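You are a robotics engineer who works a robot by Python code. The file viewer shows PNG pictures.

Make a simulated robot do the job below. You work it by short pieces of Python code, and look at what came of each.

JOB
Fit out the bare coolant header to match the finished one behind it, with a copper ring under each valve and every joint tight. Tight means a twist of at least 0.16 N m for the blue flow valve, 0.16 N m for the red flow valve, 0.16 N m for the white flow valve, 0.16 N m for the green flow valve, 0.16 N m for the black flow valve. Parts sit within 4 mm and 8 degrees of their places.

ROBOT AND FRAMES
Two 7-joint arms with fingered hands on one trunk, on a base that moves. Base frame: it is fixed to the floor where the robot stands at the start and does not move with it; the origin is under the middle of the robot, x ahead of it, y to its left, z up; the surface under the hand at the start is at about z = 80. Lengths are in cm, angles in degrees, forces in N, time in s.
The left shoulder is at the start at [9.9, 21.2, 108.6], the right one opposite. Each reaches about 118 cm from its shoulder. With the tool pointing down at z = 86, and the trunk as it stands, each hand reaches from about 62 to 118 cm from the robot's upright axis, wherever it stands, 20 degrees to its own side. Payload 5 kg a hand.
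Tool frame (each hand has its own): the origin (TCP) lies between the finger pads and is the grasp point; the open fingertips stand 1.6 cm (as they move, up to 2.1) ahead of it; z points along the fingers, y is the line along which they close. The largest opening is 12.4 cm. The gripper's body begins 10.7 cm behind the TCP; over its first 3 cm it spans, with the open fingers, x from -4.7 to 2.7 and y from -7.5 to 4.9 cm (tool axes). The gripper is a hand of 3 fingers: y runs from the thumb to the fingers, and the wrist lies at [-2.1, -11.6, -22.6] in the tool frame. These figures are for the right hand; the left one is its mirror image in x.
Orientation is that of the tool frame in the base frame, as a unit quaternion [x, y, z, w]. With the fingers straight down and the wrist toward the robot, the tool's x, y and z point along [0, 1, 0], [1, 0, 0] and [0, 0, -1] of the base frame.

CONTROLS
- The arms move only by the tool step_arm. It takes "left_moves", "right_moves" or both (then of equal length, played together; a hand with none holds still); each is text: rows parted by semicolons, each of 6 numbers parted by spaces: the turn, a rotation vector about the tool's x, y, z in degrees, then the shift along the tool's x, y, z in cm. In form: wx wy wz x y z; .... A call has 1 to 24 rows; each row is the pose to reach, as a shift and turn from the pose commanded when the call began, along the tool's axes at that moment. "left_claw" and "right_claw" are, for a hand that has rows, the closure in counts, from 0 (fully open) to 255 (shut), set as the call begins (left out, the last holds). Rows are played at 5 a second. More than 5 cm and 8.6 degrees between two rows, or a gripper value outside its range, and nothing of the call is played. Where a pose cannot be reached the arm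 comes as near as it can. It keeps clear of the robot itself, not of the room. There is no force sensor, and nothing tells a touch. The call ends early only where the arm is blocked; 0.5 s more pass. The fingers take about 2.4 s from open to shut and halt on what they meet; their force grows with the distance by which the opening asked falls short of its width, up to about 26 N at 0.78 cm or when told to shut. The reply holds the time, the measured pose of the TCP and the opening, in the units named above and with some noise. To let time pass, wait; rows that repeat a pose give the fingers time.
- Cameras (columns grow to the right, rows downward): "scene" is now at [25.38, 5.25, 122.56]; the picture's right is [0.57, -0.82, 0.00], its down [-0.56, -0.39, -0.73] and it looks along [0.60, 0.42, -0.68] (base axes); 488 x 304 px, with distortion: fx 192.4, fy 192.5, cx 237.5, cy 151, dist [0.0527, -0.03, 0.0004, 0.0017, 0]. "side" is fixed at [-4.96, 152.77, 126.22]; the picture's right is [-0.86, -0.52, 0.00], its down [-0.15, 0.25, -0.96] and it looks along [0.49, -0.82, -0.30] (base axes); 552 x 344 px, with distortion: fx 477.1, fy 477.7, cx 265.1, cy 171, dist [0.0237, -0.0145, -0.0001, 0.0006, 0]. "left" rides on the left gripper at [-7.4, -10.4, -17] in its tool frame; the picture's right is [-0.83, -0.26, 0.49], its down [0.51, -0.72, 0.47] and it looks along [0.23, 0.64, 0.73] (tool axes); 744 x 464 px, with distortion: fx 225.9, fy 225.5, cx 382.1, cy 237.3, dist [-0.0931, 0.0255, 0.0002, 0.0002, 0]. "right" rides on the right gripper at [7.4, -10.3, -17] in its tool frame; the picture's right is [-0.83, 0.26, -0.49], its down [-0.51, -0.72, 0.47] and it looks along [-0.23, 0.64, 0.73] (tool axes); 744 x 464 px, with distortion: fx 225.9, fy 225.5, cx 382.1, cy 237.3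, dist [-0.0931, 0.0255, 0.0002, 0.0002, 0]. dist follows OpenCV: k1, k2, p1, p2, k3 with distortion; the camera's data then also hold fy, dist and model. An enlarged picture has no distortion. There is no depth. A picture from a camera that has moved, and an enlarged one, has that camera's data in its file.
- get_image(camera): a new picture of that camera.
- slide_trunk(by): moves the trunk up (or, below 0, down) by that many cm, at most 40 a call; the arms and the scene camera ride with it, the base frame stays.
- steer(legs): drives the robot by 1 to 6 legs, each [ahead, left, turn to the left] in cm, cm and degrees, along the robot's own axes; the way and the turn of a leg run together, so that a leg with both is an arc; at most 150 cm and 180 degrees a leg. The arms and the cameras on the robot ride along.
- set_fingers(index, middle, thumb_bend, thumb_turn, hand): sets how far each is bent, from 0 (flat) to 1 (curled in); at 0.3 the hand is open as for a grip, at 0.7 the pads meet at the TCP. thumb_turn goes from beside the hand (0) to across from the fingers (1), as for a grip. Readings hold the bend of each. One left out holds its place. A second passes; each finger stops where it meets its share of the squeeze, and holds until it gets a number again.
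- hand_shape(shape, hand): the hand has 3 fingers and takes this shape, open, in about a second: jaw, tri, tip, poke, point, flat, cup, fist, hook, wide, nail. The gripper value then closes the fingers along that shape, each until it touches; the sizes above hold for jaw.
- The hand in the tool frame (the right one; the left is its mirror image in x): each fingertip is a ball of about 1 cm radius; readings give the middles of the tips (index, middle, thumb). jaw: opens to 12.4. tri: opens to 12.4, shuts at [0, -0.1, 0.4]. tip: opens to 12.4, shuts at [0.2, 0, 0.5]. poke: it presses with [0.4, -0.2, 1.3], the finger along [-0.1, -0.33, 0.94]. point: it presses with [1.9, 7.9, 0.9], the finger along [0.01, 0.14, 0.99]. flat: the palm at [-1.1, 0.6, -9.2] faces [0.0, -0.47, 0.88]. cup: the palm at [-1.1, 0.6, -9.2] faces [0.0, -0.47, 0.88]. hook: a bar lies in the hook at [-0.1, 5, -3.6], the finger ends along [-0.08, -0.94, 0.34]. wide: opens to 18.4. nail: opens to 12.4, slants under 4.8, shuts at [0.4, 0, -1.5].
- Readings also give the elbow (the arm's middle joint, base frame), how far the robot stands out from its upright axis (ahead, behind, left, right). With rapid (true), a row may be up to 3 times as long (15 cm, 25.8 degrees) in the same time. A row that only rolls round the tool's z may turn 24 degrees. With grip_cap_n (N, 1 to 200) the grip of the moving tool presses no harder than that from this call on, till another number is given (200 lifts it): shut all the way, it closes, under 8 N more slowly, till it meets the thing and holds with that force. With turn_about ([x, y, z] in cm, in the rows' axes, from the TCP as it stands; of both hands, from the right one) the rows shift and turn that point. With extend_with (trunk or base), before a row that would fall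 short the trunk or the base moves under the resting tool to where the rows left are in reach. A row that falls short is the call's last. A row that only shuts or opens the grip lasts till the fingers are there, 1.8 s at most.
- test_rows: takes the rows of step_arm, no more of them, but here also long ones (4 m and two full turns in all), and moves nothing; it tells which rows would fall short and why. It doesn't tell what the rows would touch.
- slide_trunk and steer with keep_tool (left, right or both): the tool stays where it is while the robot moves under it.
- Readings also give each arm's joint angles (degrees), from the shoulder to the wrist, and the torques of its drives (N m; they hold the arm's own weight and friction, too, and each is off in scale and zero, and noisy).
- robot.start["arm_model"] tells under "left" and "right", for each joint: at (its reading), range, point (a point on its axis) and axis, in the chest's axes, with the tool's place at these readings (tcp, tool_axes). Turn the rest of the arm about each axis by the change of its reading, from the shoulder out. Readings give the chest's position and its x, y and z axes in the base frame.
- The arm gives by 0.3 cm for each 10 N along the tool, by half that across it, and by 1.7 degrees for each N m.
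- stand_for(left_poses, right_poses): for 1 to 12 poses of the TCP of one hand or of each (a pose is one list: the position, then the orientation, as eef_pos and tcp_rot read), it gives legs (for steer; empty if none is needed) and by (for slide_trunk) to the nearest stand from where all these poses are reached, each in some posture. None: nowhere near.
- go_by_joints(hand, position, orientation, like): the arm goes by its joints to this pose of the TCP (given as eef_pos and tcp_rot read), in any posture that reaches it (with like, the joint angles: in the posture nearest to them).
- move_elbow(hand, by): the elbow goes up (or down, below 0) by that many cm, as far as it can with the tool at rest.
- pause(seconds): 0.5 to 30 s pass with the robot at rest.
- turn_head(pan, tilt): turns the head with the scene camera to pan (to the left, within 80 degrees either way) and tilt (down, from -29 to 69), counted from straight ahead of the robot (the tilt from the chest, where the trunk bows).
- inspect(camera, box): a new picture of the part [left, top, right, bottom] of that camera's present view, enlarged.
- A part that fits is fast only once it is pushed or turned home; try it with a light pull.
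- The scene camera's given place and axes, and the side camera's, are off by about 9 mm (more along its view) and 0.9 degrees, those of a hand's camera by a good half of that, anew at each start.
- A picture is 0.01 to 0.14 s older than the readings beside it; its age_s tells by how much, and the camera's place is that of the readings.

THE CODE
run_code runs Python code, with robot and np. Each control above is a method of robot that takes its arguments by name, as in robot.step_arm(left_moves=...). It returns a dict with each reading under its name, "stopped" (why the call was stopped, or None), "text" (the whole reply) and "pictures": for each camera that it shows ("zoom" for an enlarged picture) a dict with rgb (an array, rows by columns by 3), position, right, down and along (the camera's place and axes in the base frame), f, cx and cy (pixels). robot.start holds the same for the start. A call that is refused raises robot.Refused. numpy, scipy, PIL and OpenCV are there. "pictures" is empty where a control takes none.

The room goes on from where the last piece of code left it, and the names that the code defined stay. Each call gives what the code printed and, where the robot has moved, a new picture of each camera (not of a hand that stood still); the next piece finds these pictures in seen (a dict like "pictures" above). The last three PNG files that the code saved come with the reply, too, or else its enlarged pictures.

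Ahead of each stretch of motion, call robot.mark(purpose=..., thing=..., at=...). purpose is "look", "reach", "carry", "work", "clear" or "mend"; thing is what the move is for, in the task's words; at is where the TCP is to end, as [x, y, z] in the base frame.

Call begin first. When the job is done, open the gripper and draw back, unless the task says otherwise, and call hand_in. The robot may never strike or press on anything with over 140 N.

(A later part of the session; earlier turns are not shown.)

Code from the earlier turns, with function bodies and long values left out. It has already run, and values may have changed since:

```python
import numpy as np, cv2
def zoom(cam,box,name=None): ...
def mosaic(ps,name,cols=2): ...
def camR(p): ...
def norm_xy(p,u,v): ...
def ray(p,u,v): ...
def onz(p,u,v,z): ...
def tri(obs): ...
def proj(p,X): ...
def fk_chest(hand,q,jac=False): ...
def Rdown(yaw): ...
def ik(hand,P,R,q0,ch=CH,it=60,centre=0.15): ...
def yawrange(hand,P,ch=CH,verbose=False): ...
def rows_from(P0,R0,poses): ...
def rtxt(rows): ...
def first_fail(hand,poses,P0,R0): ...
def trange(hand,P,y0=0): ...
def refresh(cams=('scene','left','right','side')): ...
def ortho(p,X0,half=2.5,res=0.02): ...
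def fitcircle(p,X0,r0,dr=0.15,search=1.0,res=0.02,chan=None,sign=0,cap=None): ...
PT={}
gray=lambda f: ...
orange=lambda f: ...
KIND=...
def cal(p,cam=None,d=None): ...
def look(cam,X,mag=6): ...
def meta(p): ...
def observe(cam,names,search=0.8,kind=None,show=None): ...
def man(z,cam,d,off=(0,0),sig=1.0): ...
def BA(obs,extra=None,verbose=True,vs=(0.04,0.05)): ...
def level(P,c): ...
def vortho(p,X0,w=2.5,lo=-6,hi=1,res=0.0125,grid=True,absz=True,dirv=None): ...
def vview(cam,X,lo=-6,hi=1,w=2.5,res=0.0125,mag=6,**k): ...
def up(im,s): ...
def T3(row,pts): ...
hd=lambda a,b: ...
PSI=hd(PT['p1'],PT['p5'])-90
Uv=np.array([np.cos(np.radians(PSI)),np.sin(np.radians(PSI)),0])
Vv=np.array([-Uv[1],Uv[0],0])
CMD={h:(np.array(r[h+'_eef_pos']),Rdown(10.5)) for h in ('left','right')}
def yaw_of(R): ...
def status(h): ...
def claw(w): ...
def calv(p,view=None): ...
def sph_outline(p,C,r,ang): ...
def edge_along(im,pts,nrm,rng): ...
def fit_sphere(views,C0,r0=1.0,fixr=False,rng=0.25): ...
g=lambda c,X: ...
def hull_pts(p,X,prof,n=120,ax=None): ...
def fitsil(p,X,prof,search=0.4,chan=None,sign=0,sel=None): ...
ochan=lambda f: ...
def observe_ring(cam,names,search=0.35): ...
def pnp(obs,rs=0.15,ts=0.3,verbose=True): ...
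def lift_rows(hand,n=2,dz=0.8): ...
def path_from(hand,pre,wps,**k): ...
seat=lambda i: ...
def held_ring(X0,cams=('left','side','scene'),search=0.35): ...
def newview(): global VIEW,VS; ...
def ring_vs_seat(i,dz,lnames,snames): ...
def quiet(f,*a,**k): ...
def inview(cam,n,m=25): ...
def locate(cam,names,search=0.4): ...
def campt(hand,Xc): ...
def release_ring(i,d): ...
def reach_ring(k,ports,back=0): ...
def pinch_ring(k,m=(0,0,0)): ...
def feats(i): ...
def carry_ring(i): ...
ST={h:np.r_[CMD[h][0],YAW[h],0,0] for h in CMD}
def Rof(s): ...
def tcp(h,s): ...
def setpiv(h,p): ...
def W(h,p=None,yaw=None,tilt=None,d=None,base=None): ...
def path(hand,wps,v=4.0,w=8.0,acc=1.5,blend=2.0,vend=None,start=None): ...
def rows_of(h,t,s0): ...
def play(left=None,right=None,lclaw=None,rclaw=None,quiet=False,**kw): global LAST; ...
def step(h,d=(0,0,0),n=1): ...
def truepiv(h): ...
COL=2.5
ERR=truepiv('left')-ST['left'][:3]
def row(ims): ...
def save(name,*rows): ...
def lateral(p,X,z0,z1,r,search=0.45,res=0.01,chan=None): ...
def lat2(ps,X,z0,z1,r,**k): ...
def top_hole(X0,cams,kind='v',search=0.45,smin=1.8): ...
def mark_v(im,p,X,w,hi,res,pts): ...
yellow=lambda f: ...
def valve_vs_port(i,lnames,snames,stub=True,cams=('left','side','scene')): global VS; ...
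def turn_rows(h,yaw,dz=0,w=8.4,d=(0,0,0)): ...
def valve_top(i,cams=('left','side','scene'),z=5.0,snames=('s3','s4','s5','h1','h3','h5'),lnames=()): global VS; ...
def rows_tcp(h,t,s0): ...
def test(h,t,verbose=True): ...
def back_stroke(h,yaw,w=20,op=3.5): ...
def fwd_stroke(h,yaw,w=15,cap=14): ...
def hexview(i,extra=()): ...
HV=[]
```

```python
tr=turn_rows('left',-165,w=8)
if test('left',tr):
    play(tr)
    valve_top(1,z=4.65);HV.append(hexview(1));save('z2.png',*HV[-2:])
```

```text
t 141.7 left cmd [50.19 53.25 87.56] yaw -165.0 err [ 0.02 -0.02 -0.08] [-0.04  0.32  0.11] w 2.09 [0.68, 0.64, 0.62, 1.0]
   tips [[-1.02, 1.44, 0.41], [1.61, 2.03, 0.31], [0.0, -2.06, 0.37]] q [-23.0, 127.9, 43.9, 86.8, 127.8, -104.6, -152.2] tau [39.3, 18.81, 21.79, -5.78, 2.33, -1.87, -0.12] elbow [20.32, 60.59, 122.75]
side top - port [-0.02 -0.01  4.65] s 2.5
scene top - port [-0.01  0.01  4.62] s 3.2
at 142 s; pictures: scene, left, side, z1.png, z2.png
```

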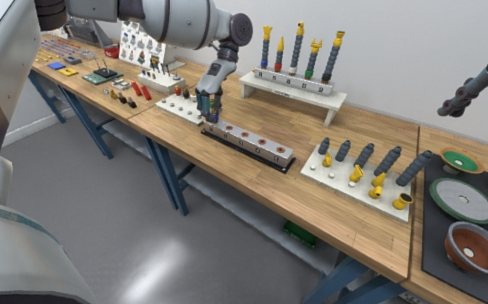

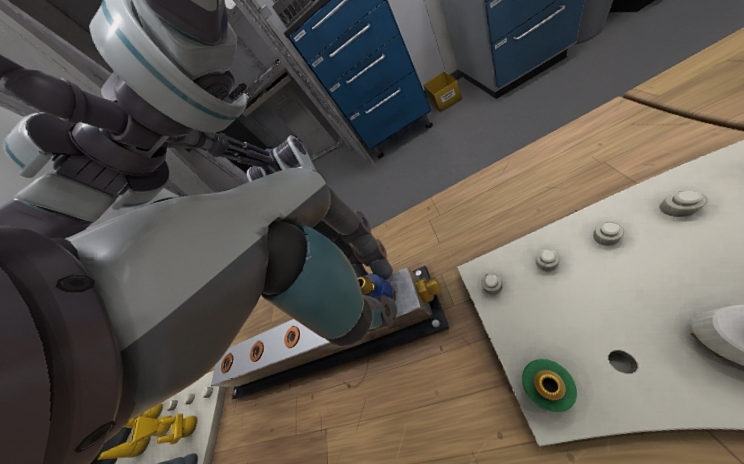

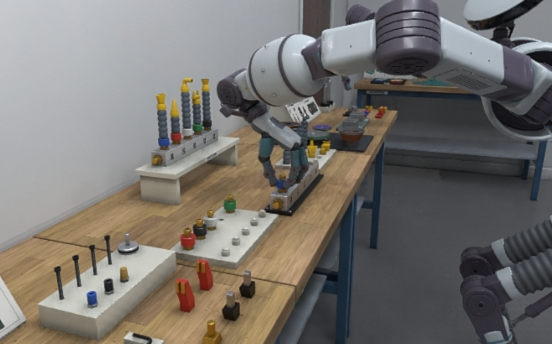

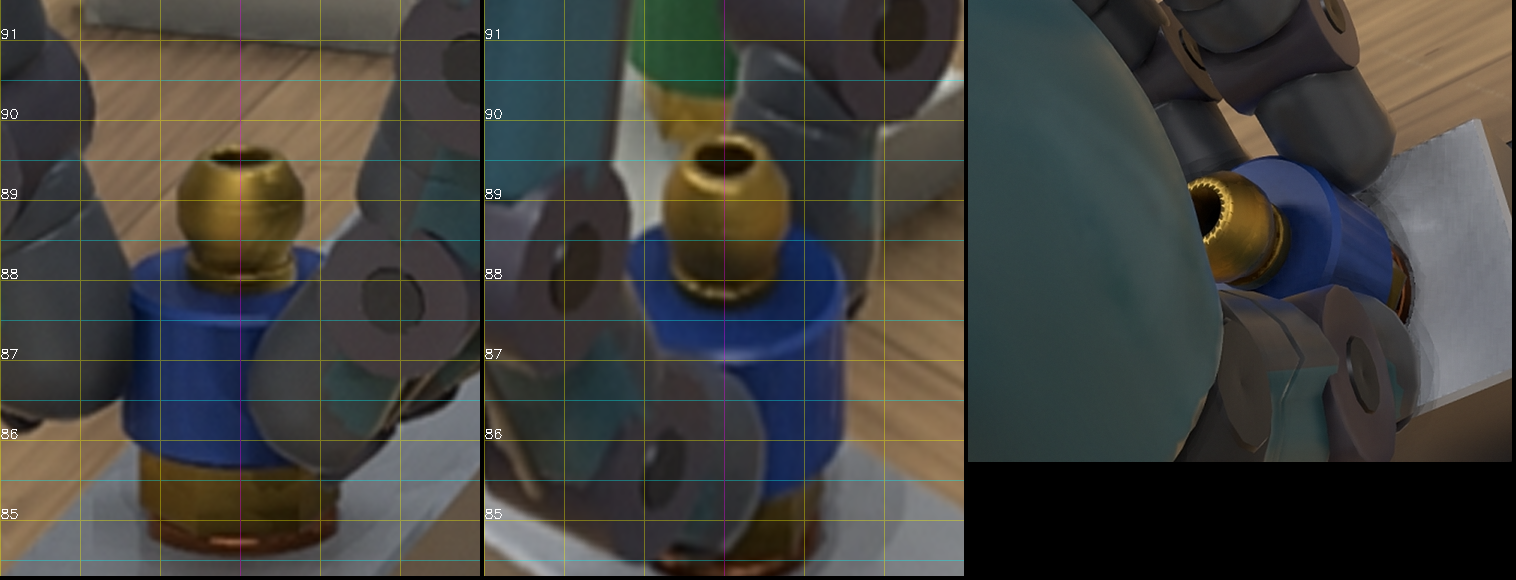

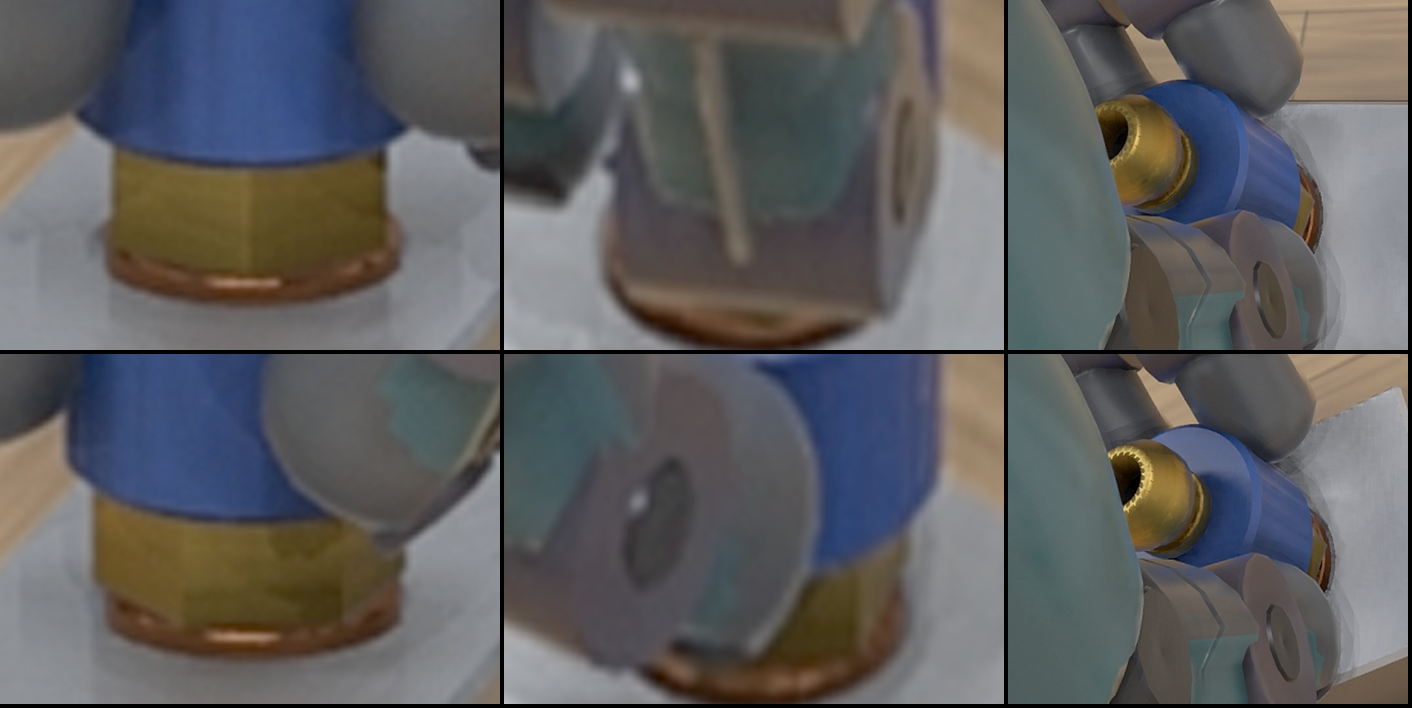

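```python
back_stroke('left',75);newview();HV.append(hexview(1))
fwd_stroke('left',30,w=10,cap=26)
valve_top(1,z=4.65);HV.append(hexview(1));save('z2.png',*HV[-3:])
```

```text
t 146.3 left cmd [50.55 52.81 87.56] yaw 75.0 err [ 0.03 -0.07 -0.05] [-0.24 -0.08 -0.06] w 3.71 [0.59, 0.59, 0.58, 1.0]
   tips [[-0.96, 2.74, 0.35], [1.62, 2.76, 0.5], [0.02, -2.88, 0.35]] q [-1.9, 121.2, 28.4, 121.1, 70.0, -82.1, 119.8] tau [28.77, 22.31, 19.15, -6.08, -0.67, -1.27, 0.11] elbow [10.01, 62.67, 126.99]
t 149.4 left cmd [50.38 52.63 87.56] yaw 30.0 err [ 0.09 -0.15  0.01] [0.06 0.1  0.16] w 1.93 [0.66, 0.66, 0.62, 1.0]
   tips [[-1.06, 1.71, 0.36], [1.58, 1.66, 0.33], [-0.13, -2.23, 0.31]] q [8.0, 105.4, 22.8, 124.1, 62.0, -61.8, 72.4] tau [24.3, 30.42, 22.3, -5.92, -1.07, -0.23, 0.14] elbow [-0.01, 66.83, 119.25]
side top - port [-0.02 -0.01  4.62] s 2.5
scene top - port [ 0.43 -0.31  4.57] s 1.4
at 149 s; pictures: scene, left, side, z1.png, z2.png
```

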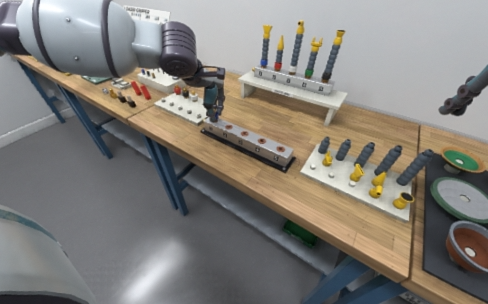

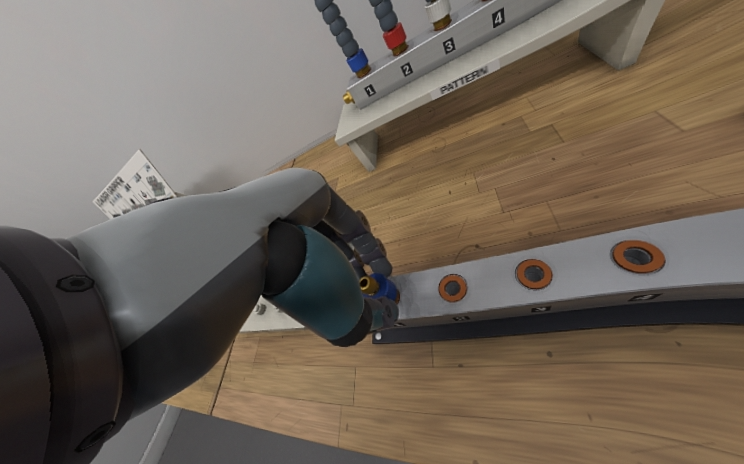

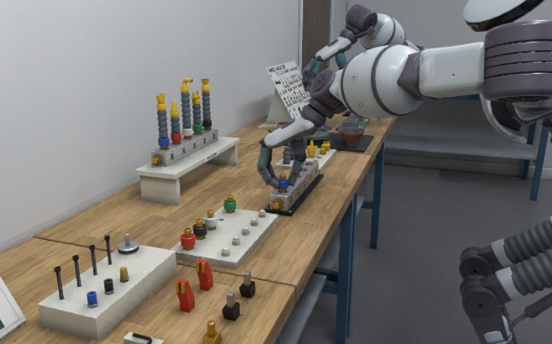

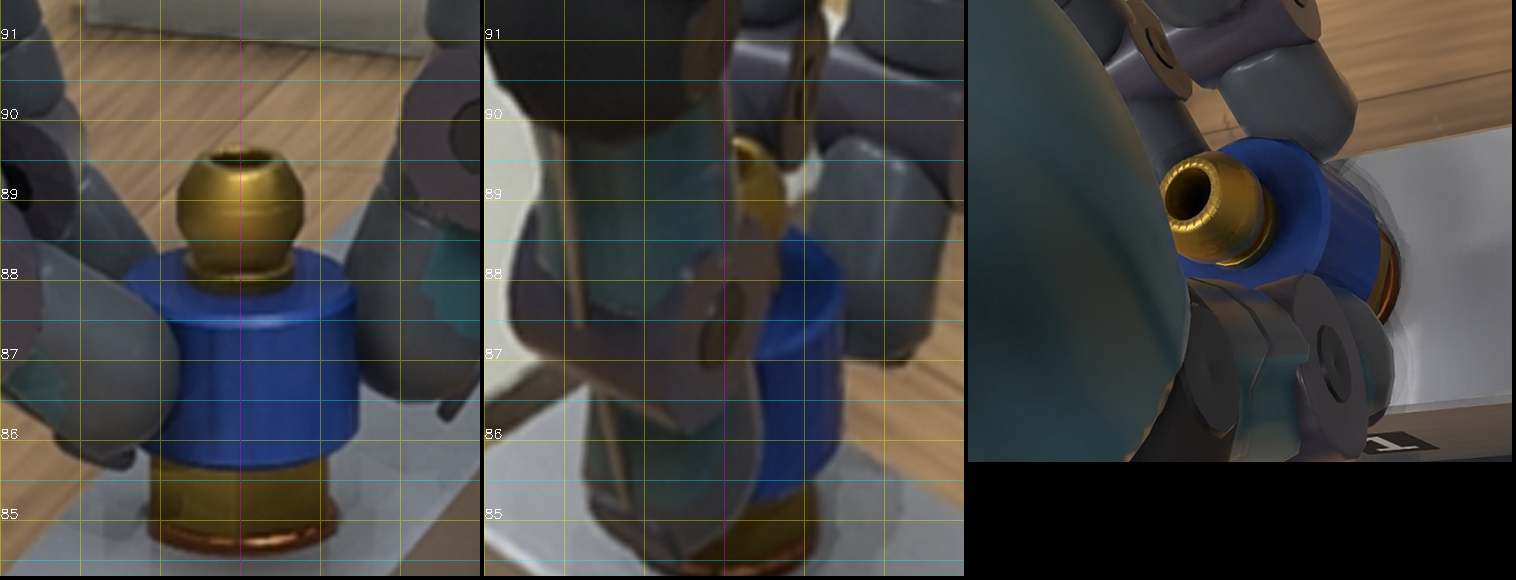

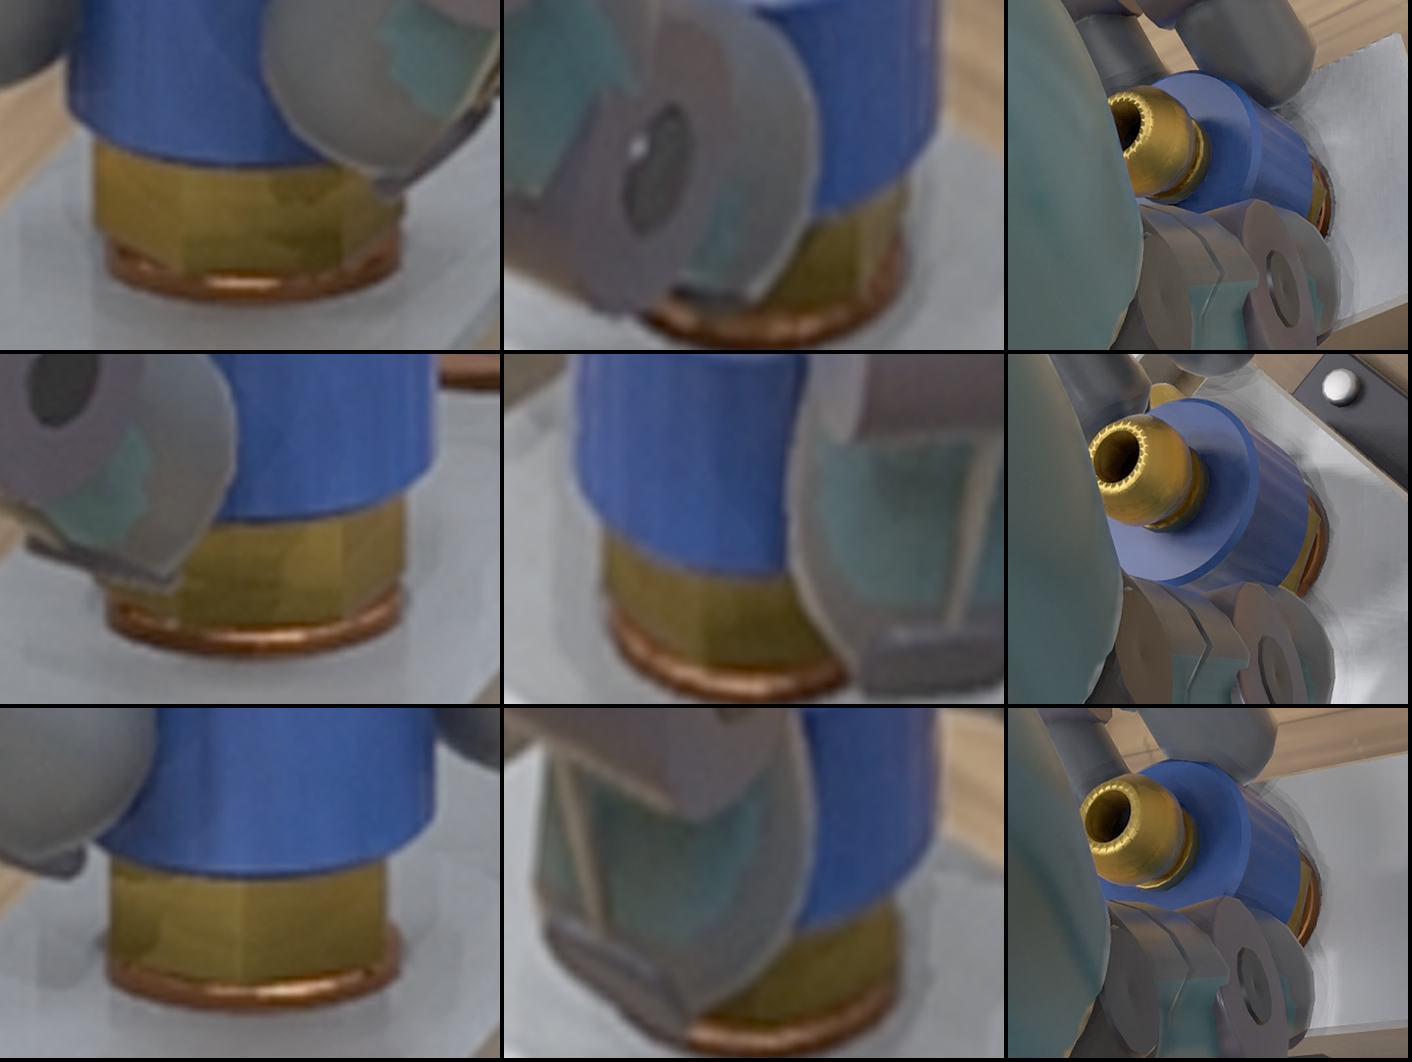

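```python
play(turn_rows('left',0,w=8))
valve_top(1,z=4.62);HV.append(hexview(1));save('z1.png',*HV[-2:])
```

```text
t 151.0 left cmd [50.21 52.6  87.56] yaw 0.0 err [-0.   -0.21  0.01] [-0.08 -0.24  0.16] w 1.99 [0.66, 0.66, 0.62, 1.0]
   tips [[-1.06, 1.71, 0.36], [1.58, 1.66, 0.33], [-0.05, -2.22, 0.32]] q [13.1, 97.8, 20.5, 119.6, 77.8, -50.1, 28.9] tau [23.77, 32.84, 23.96, -5.29, -0.66, 0.4, 0.02] elbow [-3.6, 67.45, 114.57]
side top - port [-0.02 -0.01  4.61] s 2.5
scene top - port [-0.01  0.01  4.6 ] s 3.3
at 151 s; pictures: scene, left, side, z1.png
```

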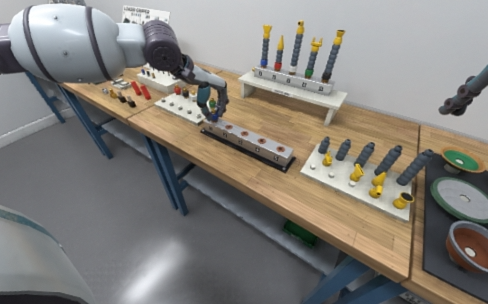

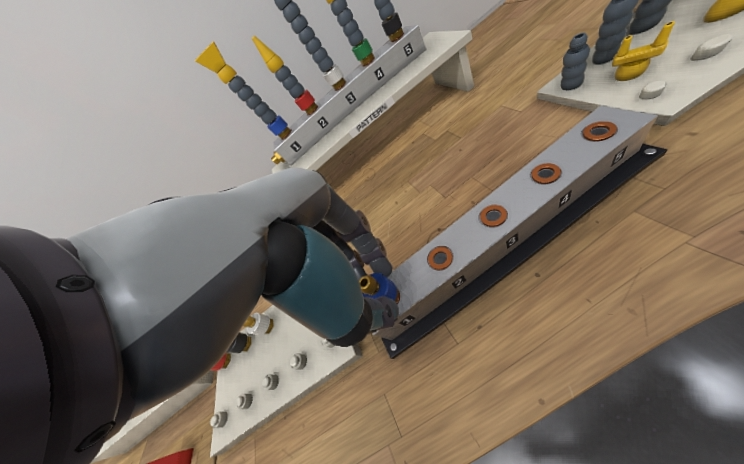

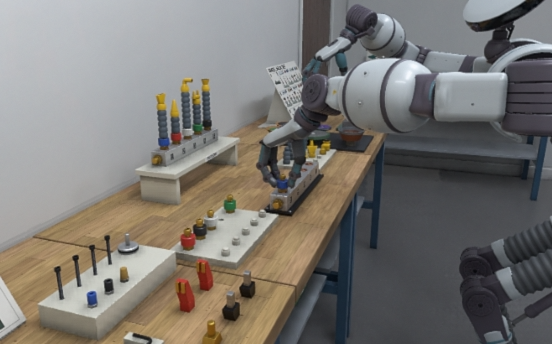

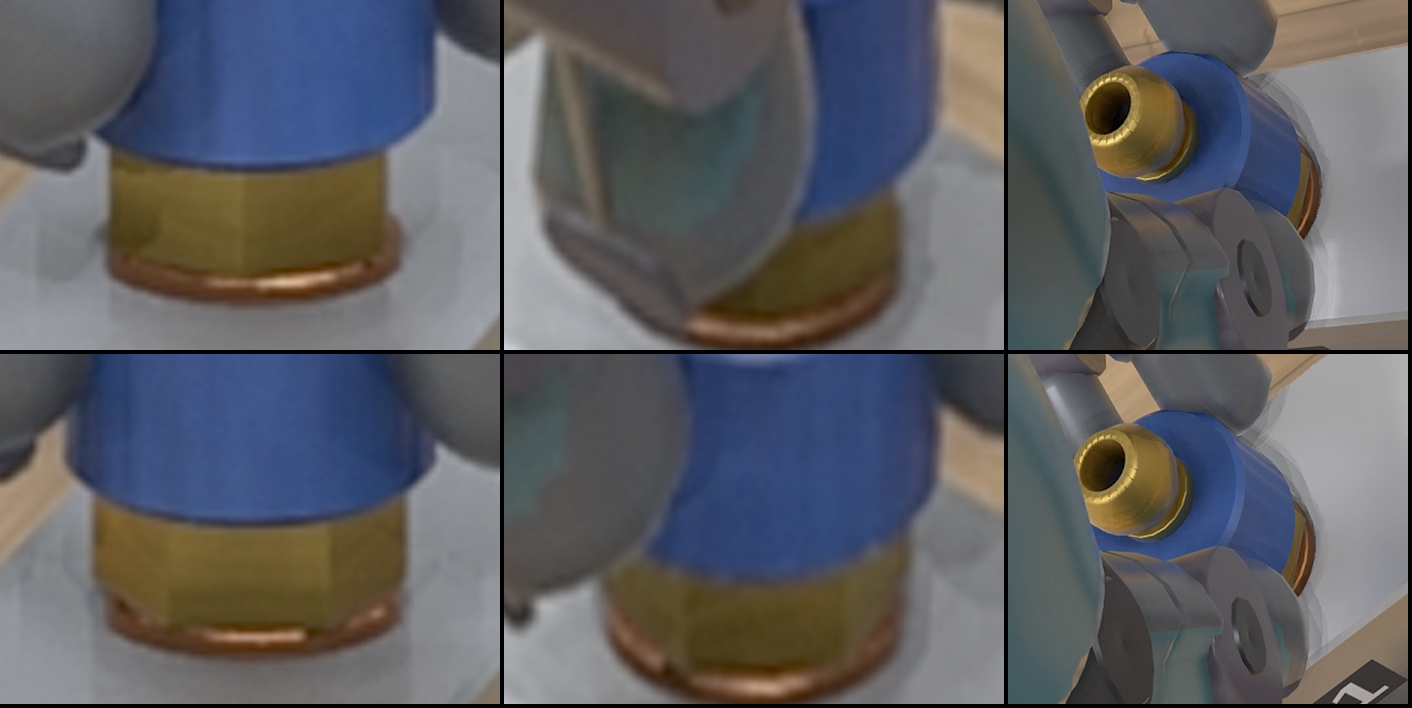

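```python
play(turn_rows('left',-40,w=8))
valve_top(1,z=4.6);HV.append(hexview(1));save('z1.png',*HV[-2:])
```

```text
t 152.6 left cmd [50.01 52.69 87.56] yaw -40.0 err [-0.01 -0.1   0.2 ] [-0.21 -0.35  0.57] w 1.95 [0.64, 0.66, 0.63, 0.99]
   tips [[-0.75, 1.85, 0.57], [1.46, 1.63, 0.4], [-0.6, -2.12, 0.31]] q [4.2, 101.2, 26.6, 107.6, 118.8, -49.5, -36.8] tau [27.02, 32.2, 24.42, -5.28, 0.83, -0.15, -0.13] elbow [-1.28, 67.18, 116.12]
side top - port [-0.02 -0.01  4.59] s 2.3
scene top - port [-0.01  0.01  4.61] s 3.2
at 153 s; pictures: scene, left, side, z1.png
```

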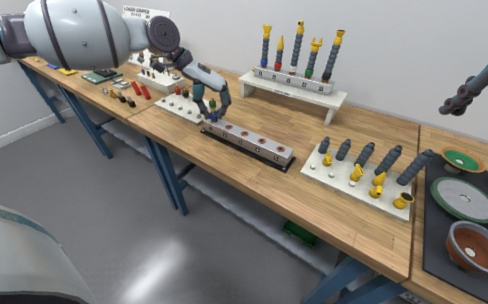

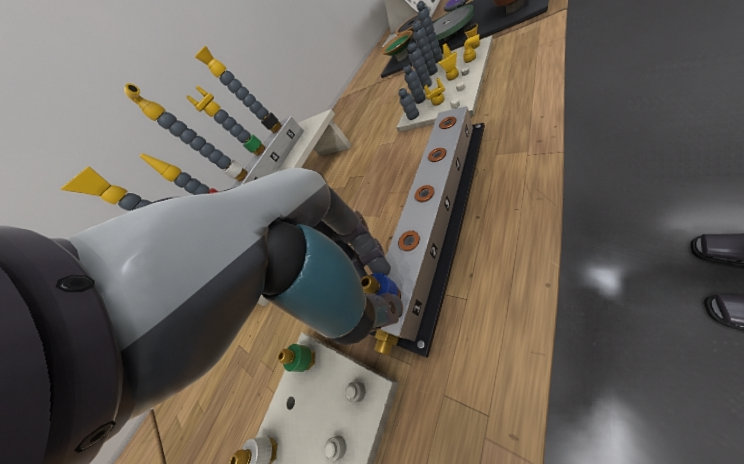

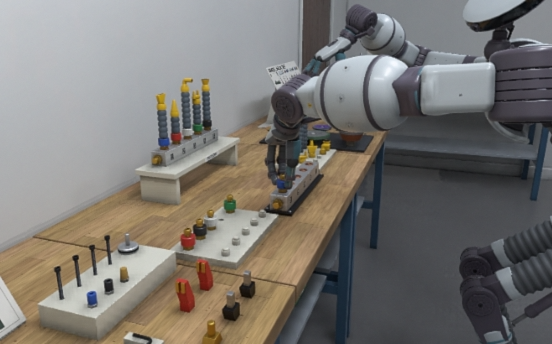

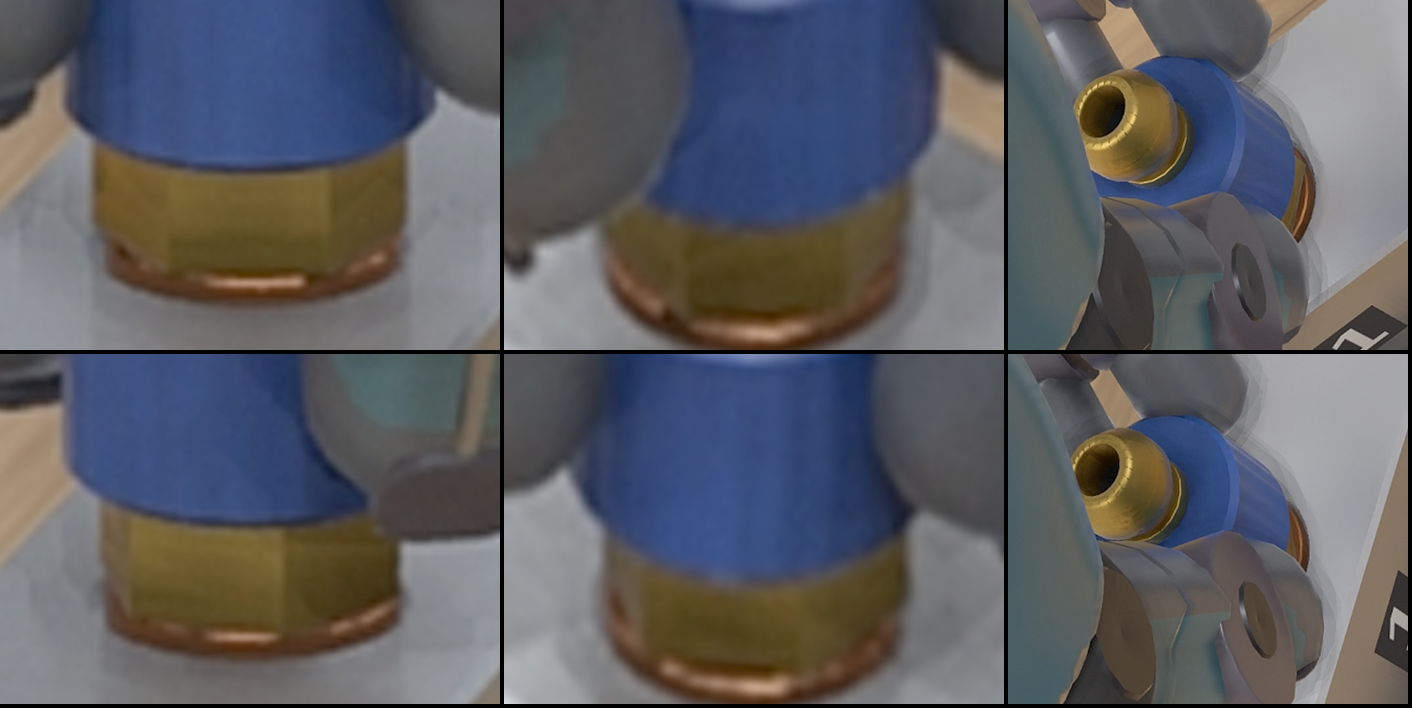

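```python
play(turn_rows('left',-50,w=5))
valve_top(1,z=4.6);HV.append(hexview(1));save('z1.png',*HV[-2:])
```

```text
t 153.7 left cmd [49.97 52.74 87.56] yaw -50.0 err [ 0.02 -0.11  0.22] [ 0.08 -0.22  1.22] w 1.97 [0.64, 0.66, 0.63, 0.99]
   tips [[-0.75, 1.85, 0.57], [1.57, 1.63, 0.43], [-0.6, -2.12, 0.31]] q [0.1, 103.3, 29.5, 104.4, 126.6, -53.0, -50.0] tau [26.44, 30.05, 23.64, -6.57, 0.6, -0.44, -0.37] elbow [0.19, 67.33, 117.14]
side top - port [-0.01 -0.01  4.59] s 1.7
scene top - port [-0.01  0.01  4.6 ] s 3.2
at 154 s; pictures: scene, left, side, z1.png
```

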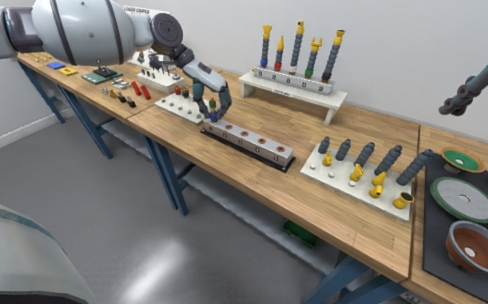

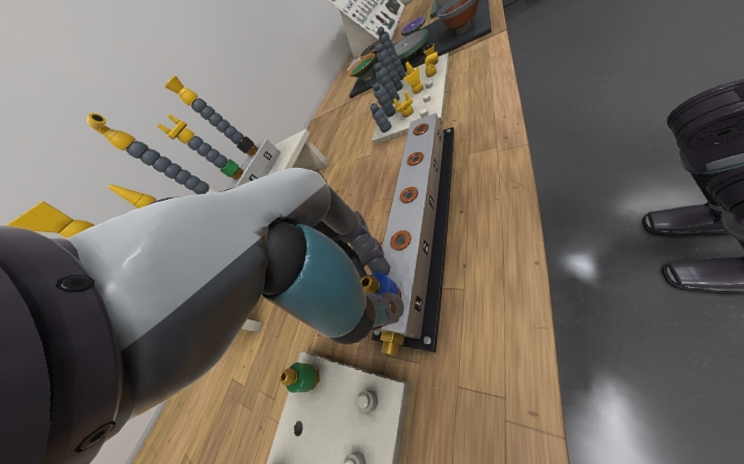

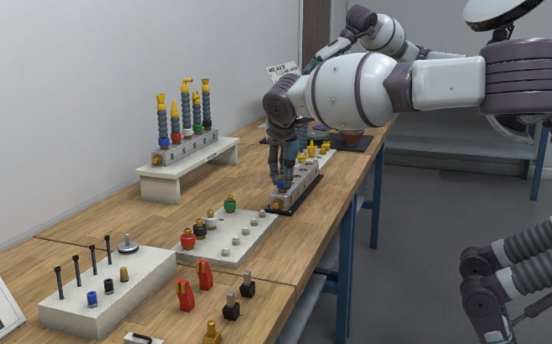

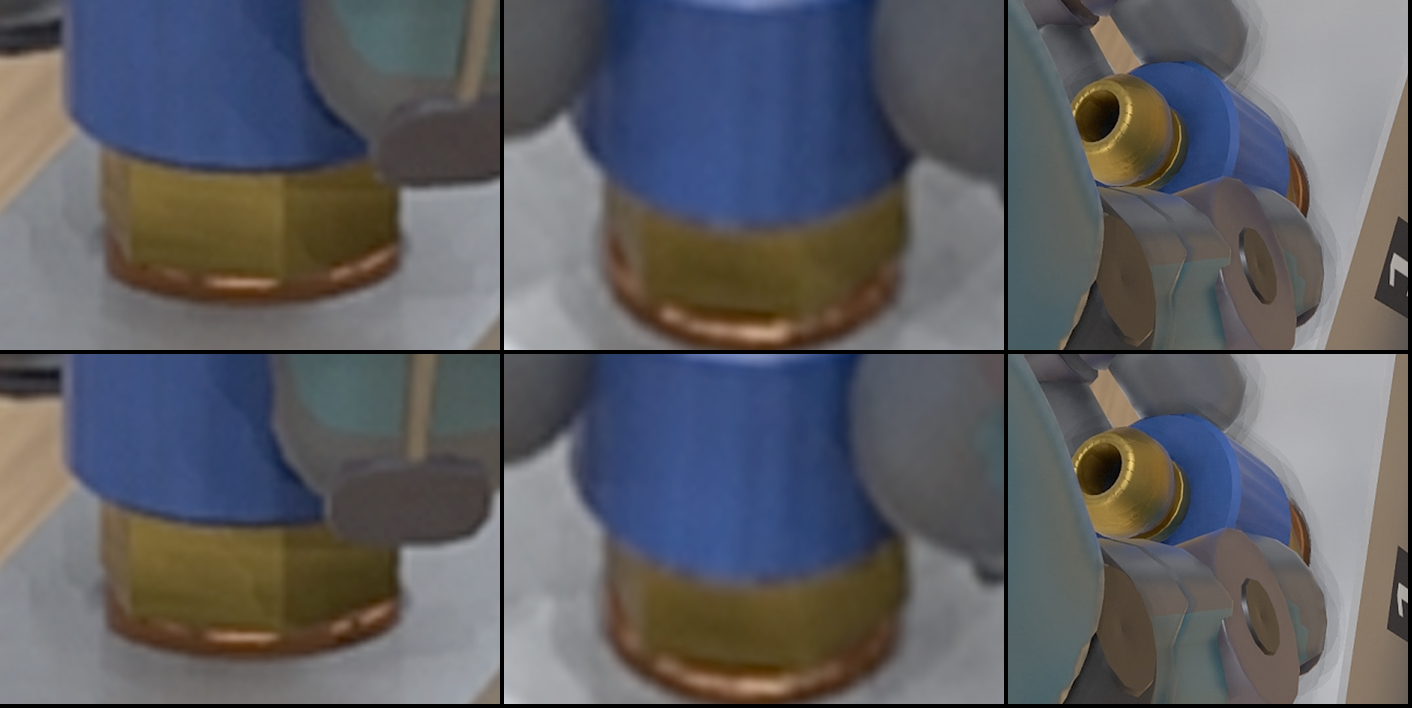

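```python
PT['w1']=PT['p1']+[-0.01,0,4.60]
zs=calv(look('side',(58,92,84),3));zc=calv(look('scene',(58,92,84),4))
def overlay(z,pts):
    im=z['rgb'].copy()
    for X in pts:
        u,v=proj(z,np.array(X,float))[0]
        if abs(u)<3000 and abs(v)<3000: cv2.circle(im,(int(u),int(v)),2,(255,0,255),-1)
    return im
pts=[PT['v5']*[1,1,0]+u*Uv+4*Vv+[0,0,z] for u in np.arange(-6,7,1.) for z in (80.3,85)]
save('z1.png',[up(overlay(zs,pts),1.6),up(overlay(zc,pts),1.6)])
```

```text
at 154 s; pictures: z1.png
```

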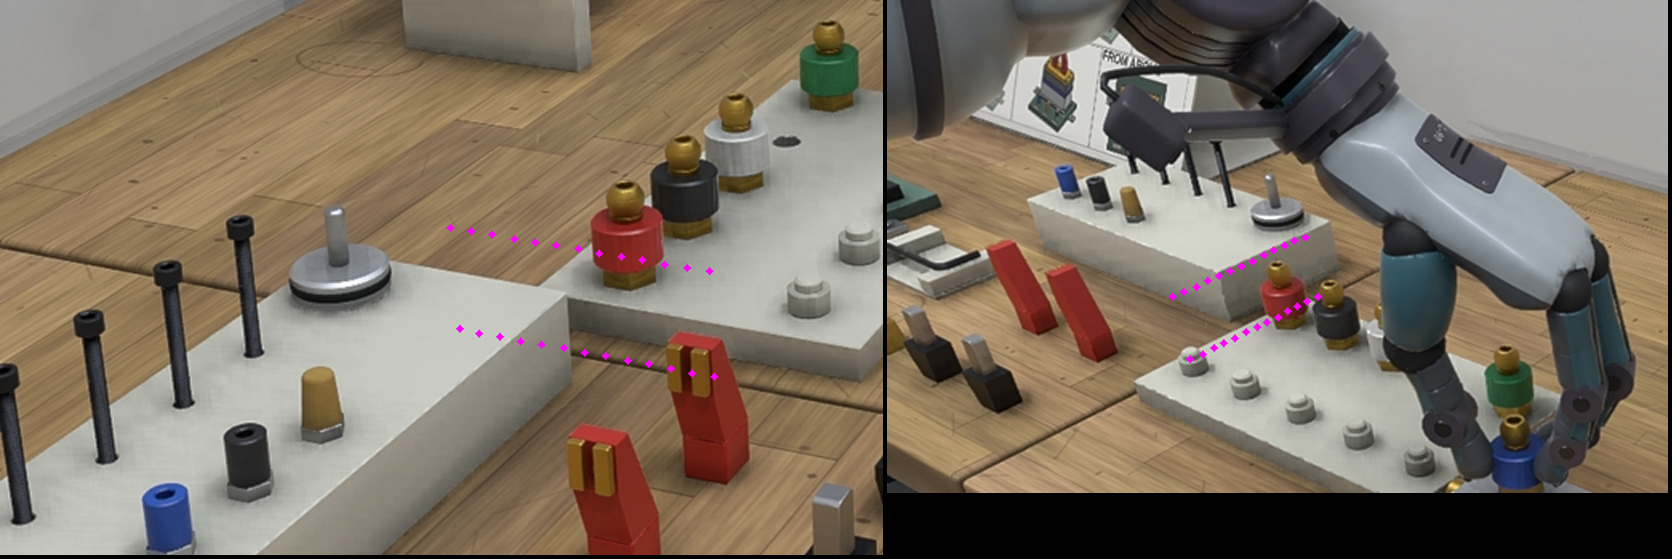

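```python
VN={1:'green',2:'blue',3:'white',4:'black',5:'red'};LEFTV=[1,3,4,5]
KIND['w']=KIND['v']
def go_valve(k,prev):
    robot.mark(purpose='clear',thing=prev+' flow valve',at=list(CMD['left'][0]+[0,0,5]))
    o=W('left');a=W('left',d=[0,0,91.8-ST['left'][2]])
    t=PT['v%d'%k]-[0,0,COL]-ERR
    tr=path('left',[a,W('left',p=np.r_[t[:2],91.8],yaw=PSI),W('left',p=t+[0,0,3.6],yaw=PSI)],vend=1.0,blend=1.5)
    if not test('left',tr): return
    n0=[j for j,s in enumerate(tr) if s[2]>91.3][0]
    play(step('left'),lclaw=claw(3.9),quiet=True)
    robot.mark(purpose='reach',thing=VN[k]+' flow valve',at=list(t))
    play(tr)
    setpiv('left',[0.33,0.1,0.45])
    names=['v%d'%j for j in LEFTV]+['w1','s2']
    newview();locate('left',names)
    d=truepiv('left')-(PT['v%d'%k]-[0,0,COL]);print('hover',d)
    if np.abs(d[:2]).max()>0.6: return
    play(path('left',[W('left',d=-d*[1,1,0.3]),W('left',d=-d)],v=1.3,acc=0.9),lclaw=claw(4.3),quiet=True)
    newview();locate('left',names)
    d=truepiv('left')-(PT['v%d'%k]-[0,0,COL]);print('down',d)
    return d
d=go_valve(5,'blue')
```

```text
t 158.8 left cmd [54.54 84.46 87.5 ] yaw 10.7 err [-0.12  0.04  0.11] [-0.16 -0.02 -0.12] w 3.92 [0.57, 0.57, 0.57, 1.0]
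   tips [[-0.84, 2.87, 0.54], [1.51, 2.9, 0.4], [-0.12, -3.03, 0.46]] q [-3.7, 107.2, 23.9, 73.7, 116.2, -41.5, -13.4] tau [28.45, 34.47, 21.4, -6.69, 0.7, 0.5, 0.24] elbow [2.96, 66.72, 118.45]
left ['v1', 'v3', 'v4', 'v5'] pnp left [-0.    0.02 -0.05 -0.13  0.08  0.02] res mm [ 0.02 -0.08 -0.09  0.06 -0.04  0.02  0.13  0.  ]
hover [-0.04 -0.    3.67]
left ['v1', 'v3', 'v4', 'v5'] pnp left [-0.01 -0.   -0.02 -0.03  0.02 -0.  ] res mm [-0.01 -0.01 -0.01 -0.01  0.03  0.   -0.    0.02]
down [-0.08 -0.01 -0.04]
at 160 s; pictures: scene, left, side, 1311_zoom.png, 1312_zoom.png, 1313_zoom.png
```

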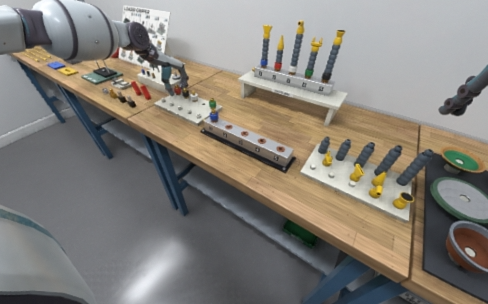

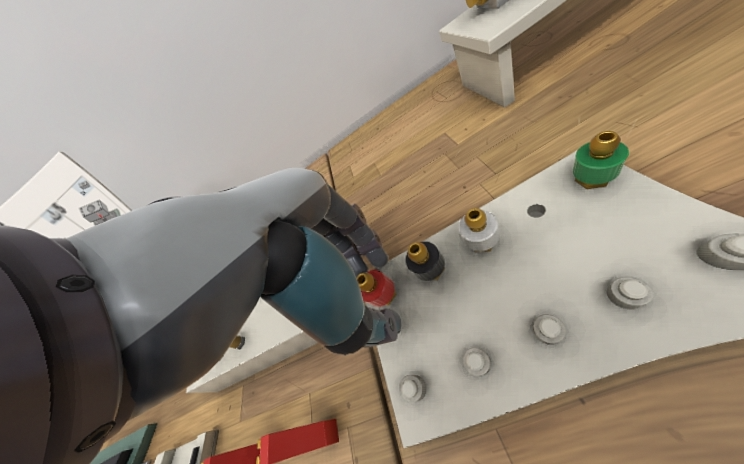

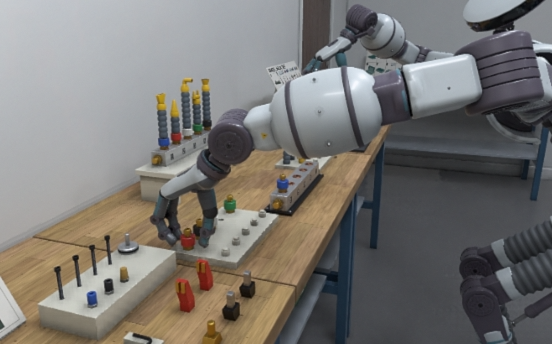

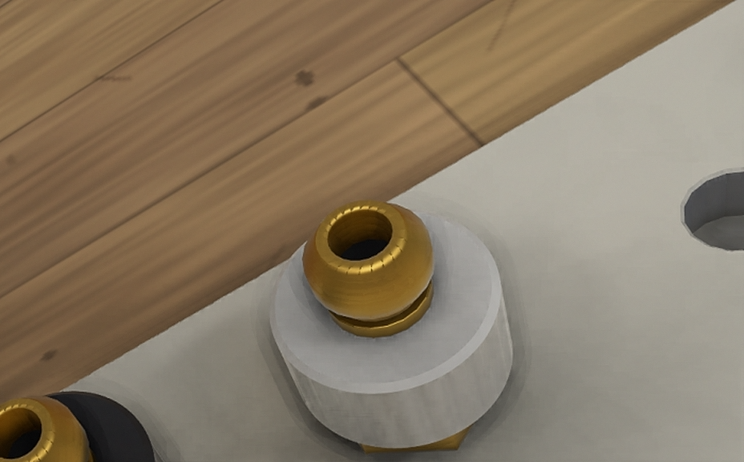

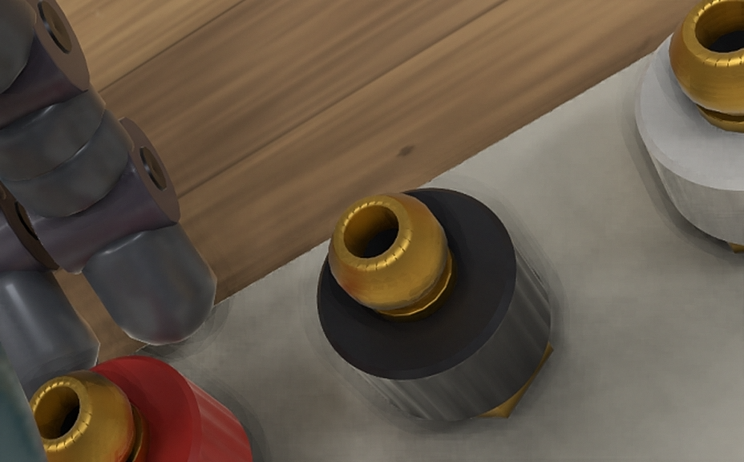

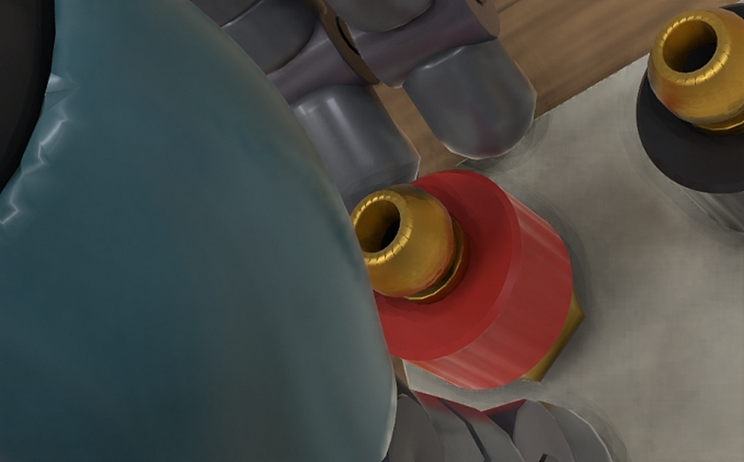

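```python
DONE=[1]
def vfeats(i):
    l=['s%d'%j for j in range(i+1,6)]+(['h1','h2','h3'] if i>=3 else [])+['w%d'%j for j in DONE if j<i-1]
    s=['s%d'%j for j in range(i+2,6)]+['h1','h2','h3','h5']+['w%d'%j for j in DONE if j<i-1]
    return l,s
def carry_valve(k,i,d):
    play(step('left',-d*[0.8,0.8,0],1 if np.abs(d[:2]).max()<0.1 else 5) if np.abs(d[:2]).max()>=0.1 else step('left'),lclaw=255,grip_cap_n=14)
    LEFTV.remove(k)
    tg=np.r_[PT['p%d'%i][:2],89.35]-ERR+[0.08,0.12,0]
    robot.mark(purpose='carry',thing=VN[k]+' flow valve',at=list(tg-[0,0,1.8]))
    up_=[W('left',d=[0,0,z]) for z in (0.6,1.6)]
    tr=up_+path('left',[W('left',p=np.r_[ST['left'][:2],93.3]),W('left',p=np.r_[tg[:2],93.3]),W('left',p=tg)],v=4,vend=0.8,start=up_[-1],blend=2.2)
    if not test('left',tr): return None,None
    play(tr)
    return valve_vs_port(i,*vfeats(i))
T,B=carry_valve(5,2,d)
```

```text
t 161.3 left cmd [54.58 84.46 83.83] yaw 10.7 err [ 0.07 -0.08  0.12] [-0.07 -0.09 -0.12] w 2.38 [0.63, 0.64, 0.61, 1.0]
   tips [[-0.91, 1.99, 0.51], [1.52, 1.97, 0.54], [-0.01, -2.48, 0.43]] q [-7.8, 107.1, 24.5, 73.6, 117.3, -37.9, -14.4] tau [26.7, 32.91, 20.1, -7.69, 0.92, 0.08, 0.2] elbow [3.48, 66.68, 117.52]
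t 165.4 left cmd [51.42 46.27 89.61] yaw 10.7 err [ 0.06 -0.01 -0.05] [-0.16 -0.02 -0.12] w 2.27 [0.65, 0.64, 0.62, 1.0]
   tips [[-0.91, 1.9, 0.4], [1.52, 1.97, 0.54], [0.03, -2.13, 0.29]] q [12.3, 113.0, 17.1, 125.4, 70.1, -47.0, 59.0] tau [24.15, 28.77, 20.56, -5.97, -0.34, 0.07, 0.14] elbow [1.96, 64.75, 125.61]
left ['s3', 's4', 's5'] pnp left [-0.01 -0.01 -0.02 -0.04  0.01 -0.01] res mm [-0.02  0.08  0.08 -0.06 -0.05 -0.01]
scene ['s4', 's5', 'h1', 'h2', 'h3', 'h5'] pnp scene [-0.    0.    0.   -0.02  0.01 -0.02] res mm [ 0.02  0.01  0.02 -0.02 -0.04 -0.04 -0.02  0.02 -0.04  0.03  0.05 -0.01]
stub - port [0.06 0.04 1.72] tilt deg [0.19 1.29]
top - port [0.08 0.15 7.02] [0.03, 0.01, 0.03] pivot - port [0.09 0.05 4.51]
at 165 s; pictures: scene, left, side, z1.png
```

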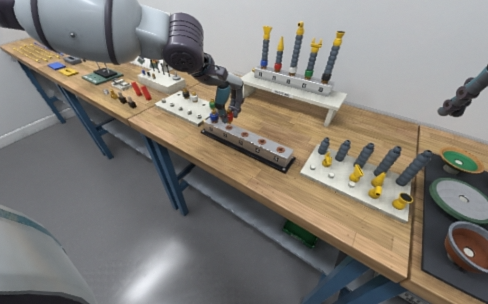

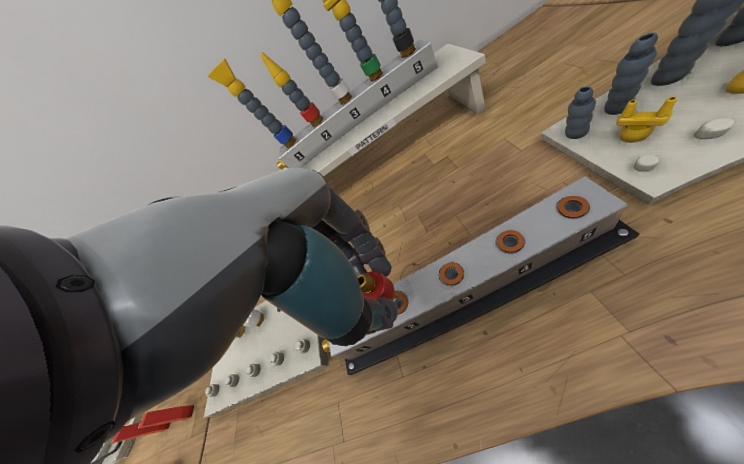

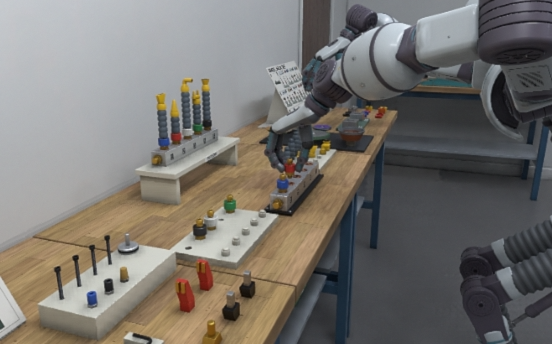

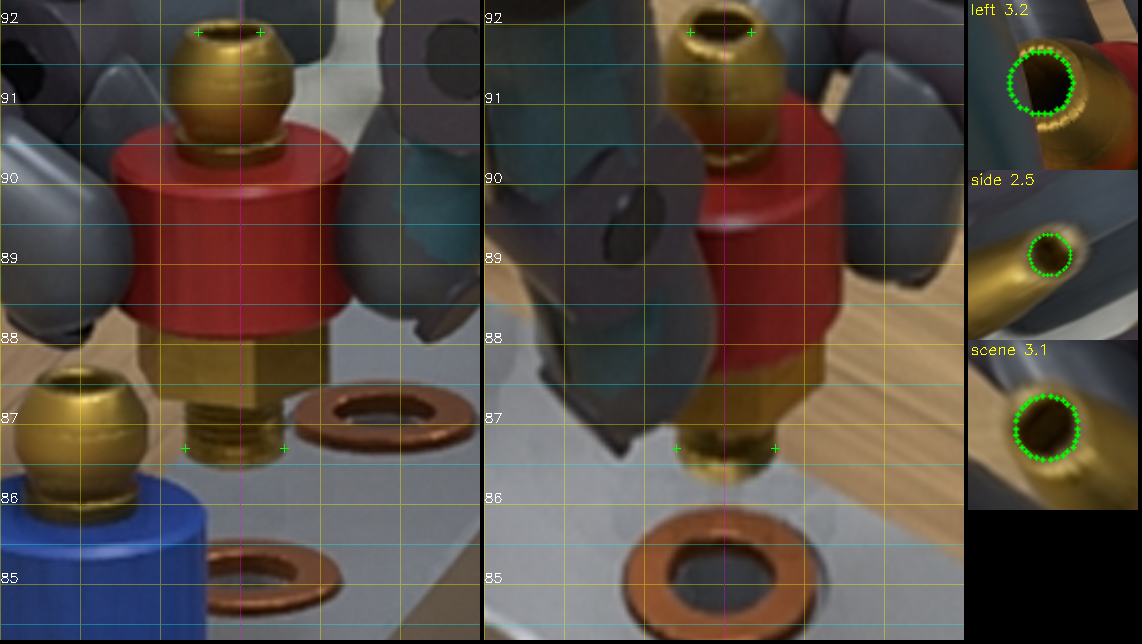

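```python
def insert_valve(i,T,B):
    p=PT['p%d'%i];m=np.r_[-(B-p)[:2]*0.9,-(T[2]-p[2]-5.15)-0.15]
    play(path('left',[W('left',d=m*[1,1,0.45]),W('left',d=m)],v=0.6,vend=0.2))
    return valve_vs_port(i,*vfeats(i),stub=False)
T,B=insert_valve(2,T,B)
```

```text
t 166.5 left cmd [51.37 46.24 87.59] yaw 10.7 err [ 0.13 -0.15  0.06] [-0.07 -0.09 -0.12] w 2.28 [0.65, 0.64, 0.62, 1.0]
   tips [[-0.83, 1.74, 0.45], [1.52, 1.97, 0.54], [0.03, -2.13, 0.29]] q [10.1, 112.8, 17.0, 125.7, 67.0, -46.0, 61.2] tau [23.7, 27.11, 19.43, -5.13, -0.31, -0.07, 0.19] elbow [2.4, 65.2, 124.85]
left ['s3', 's4', 's5'] pnp left [-0.01 -0.01 -0.02 -0.2   0.02 -0.01] res mm [-0.02  0.07  0.08 -0.04 -0.06 -0.03]
scene ['s4', 's5', 'h1', 'h2', 'h3', 'h5'] pnp scene [-0.    0.   -0.   -0.03  0.01 -0.02] res mm [ 0.03  0.01  0.01 -0.02 -0.04 -0.05 -0.03  0.06 -0.    0.02  0.03 -0.02]
top - port [-0.    0.04  5.22] [0.05, 0.01, 0.05] pivot - port [ 0.01 -0.05  2.73]
at 167 s; pictures: scene, left, side, z1.png
```

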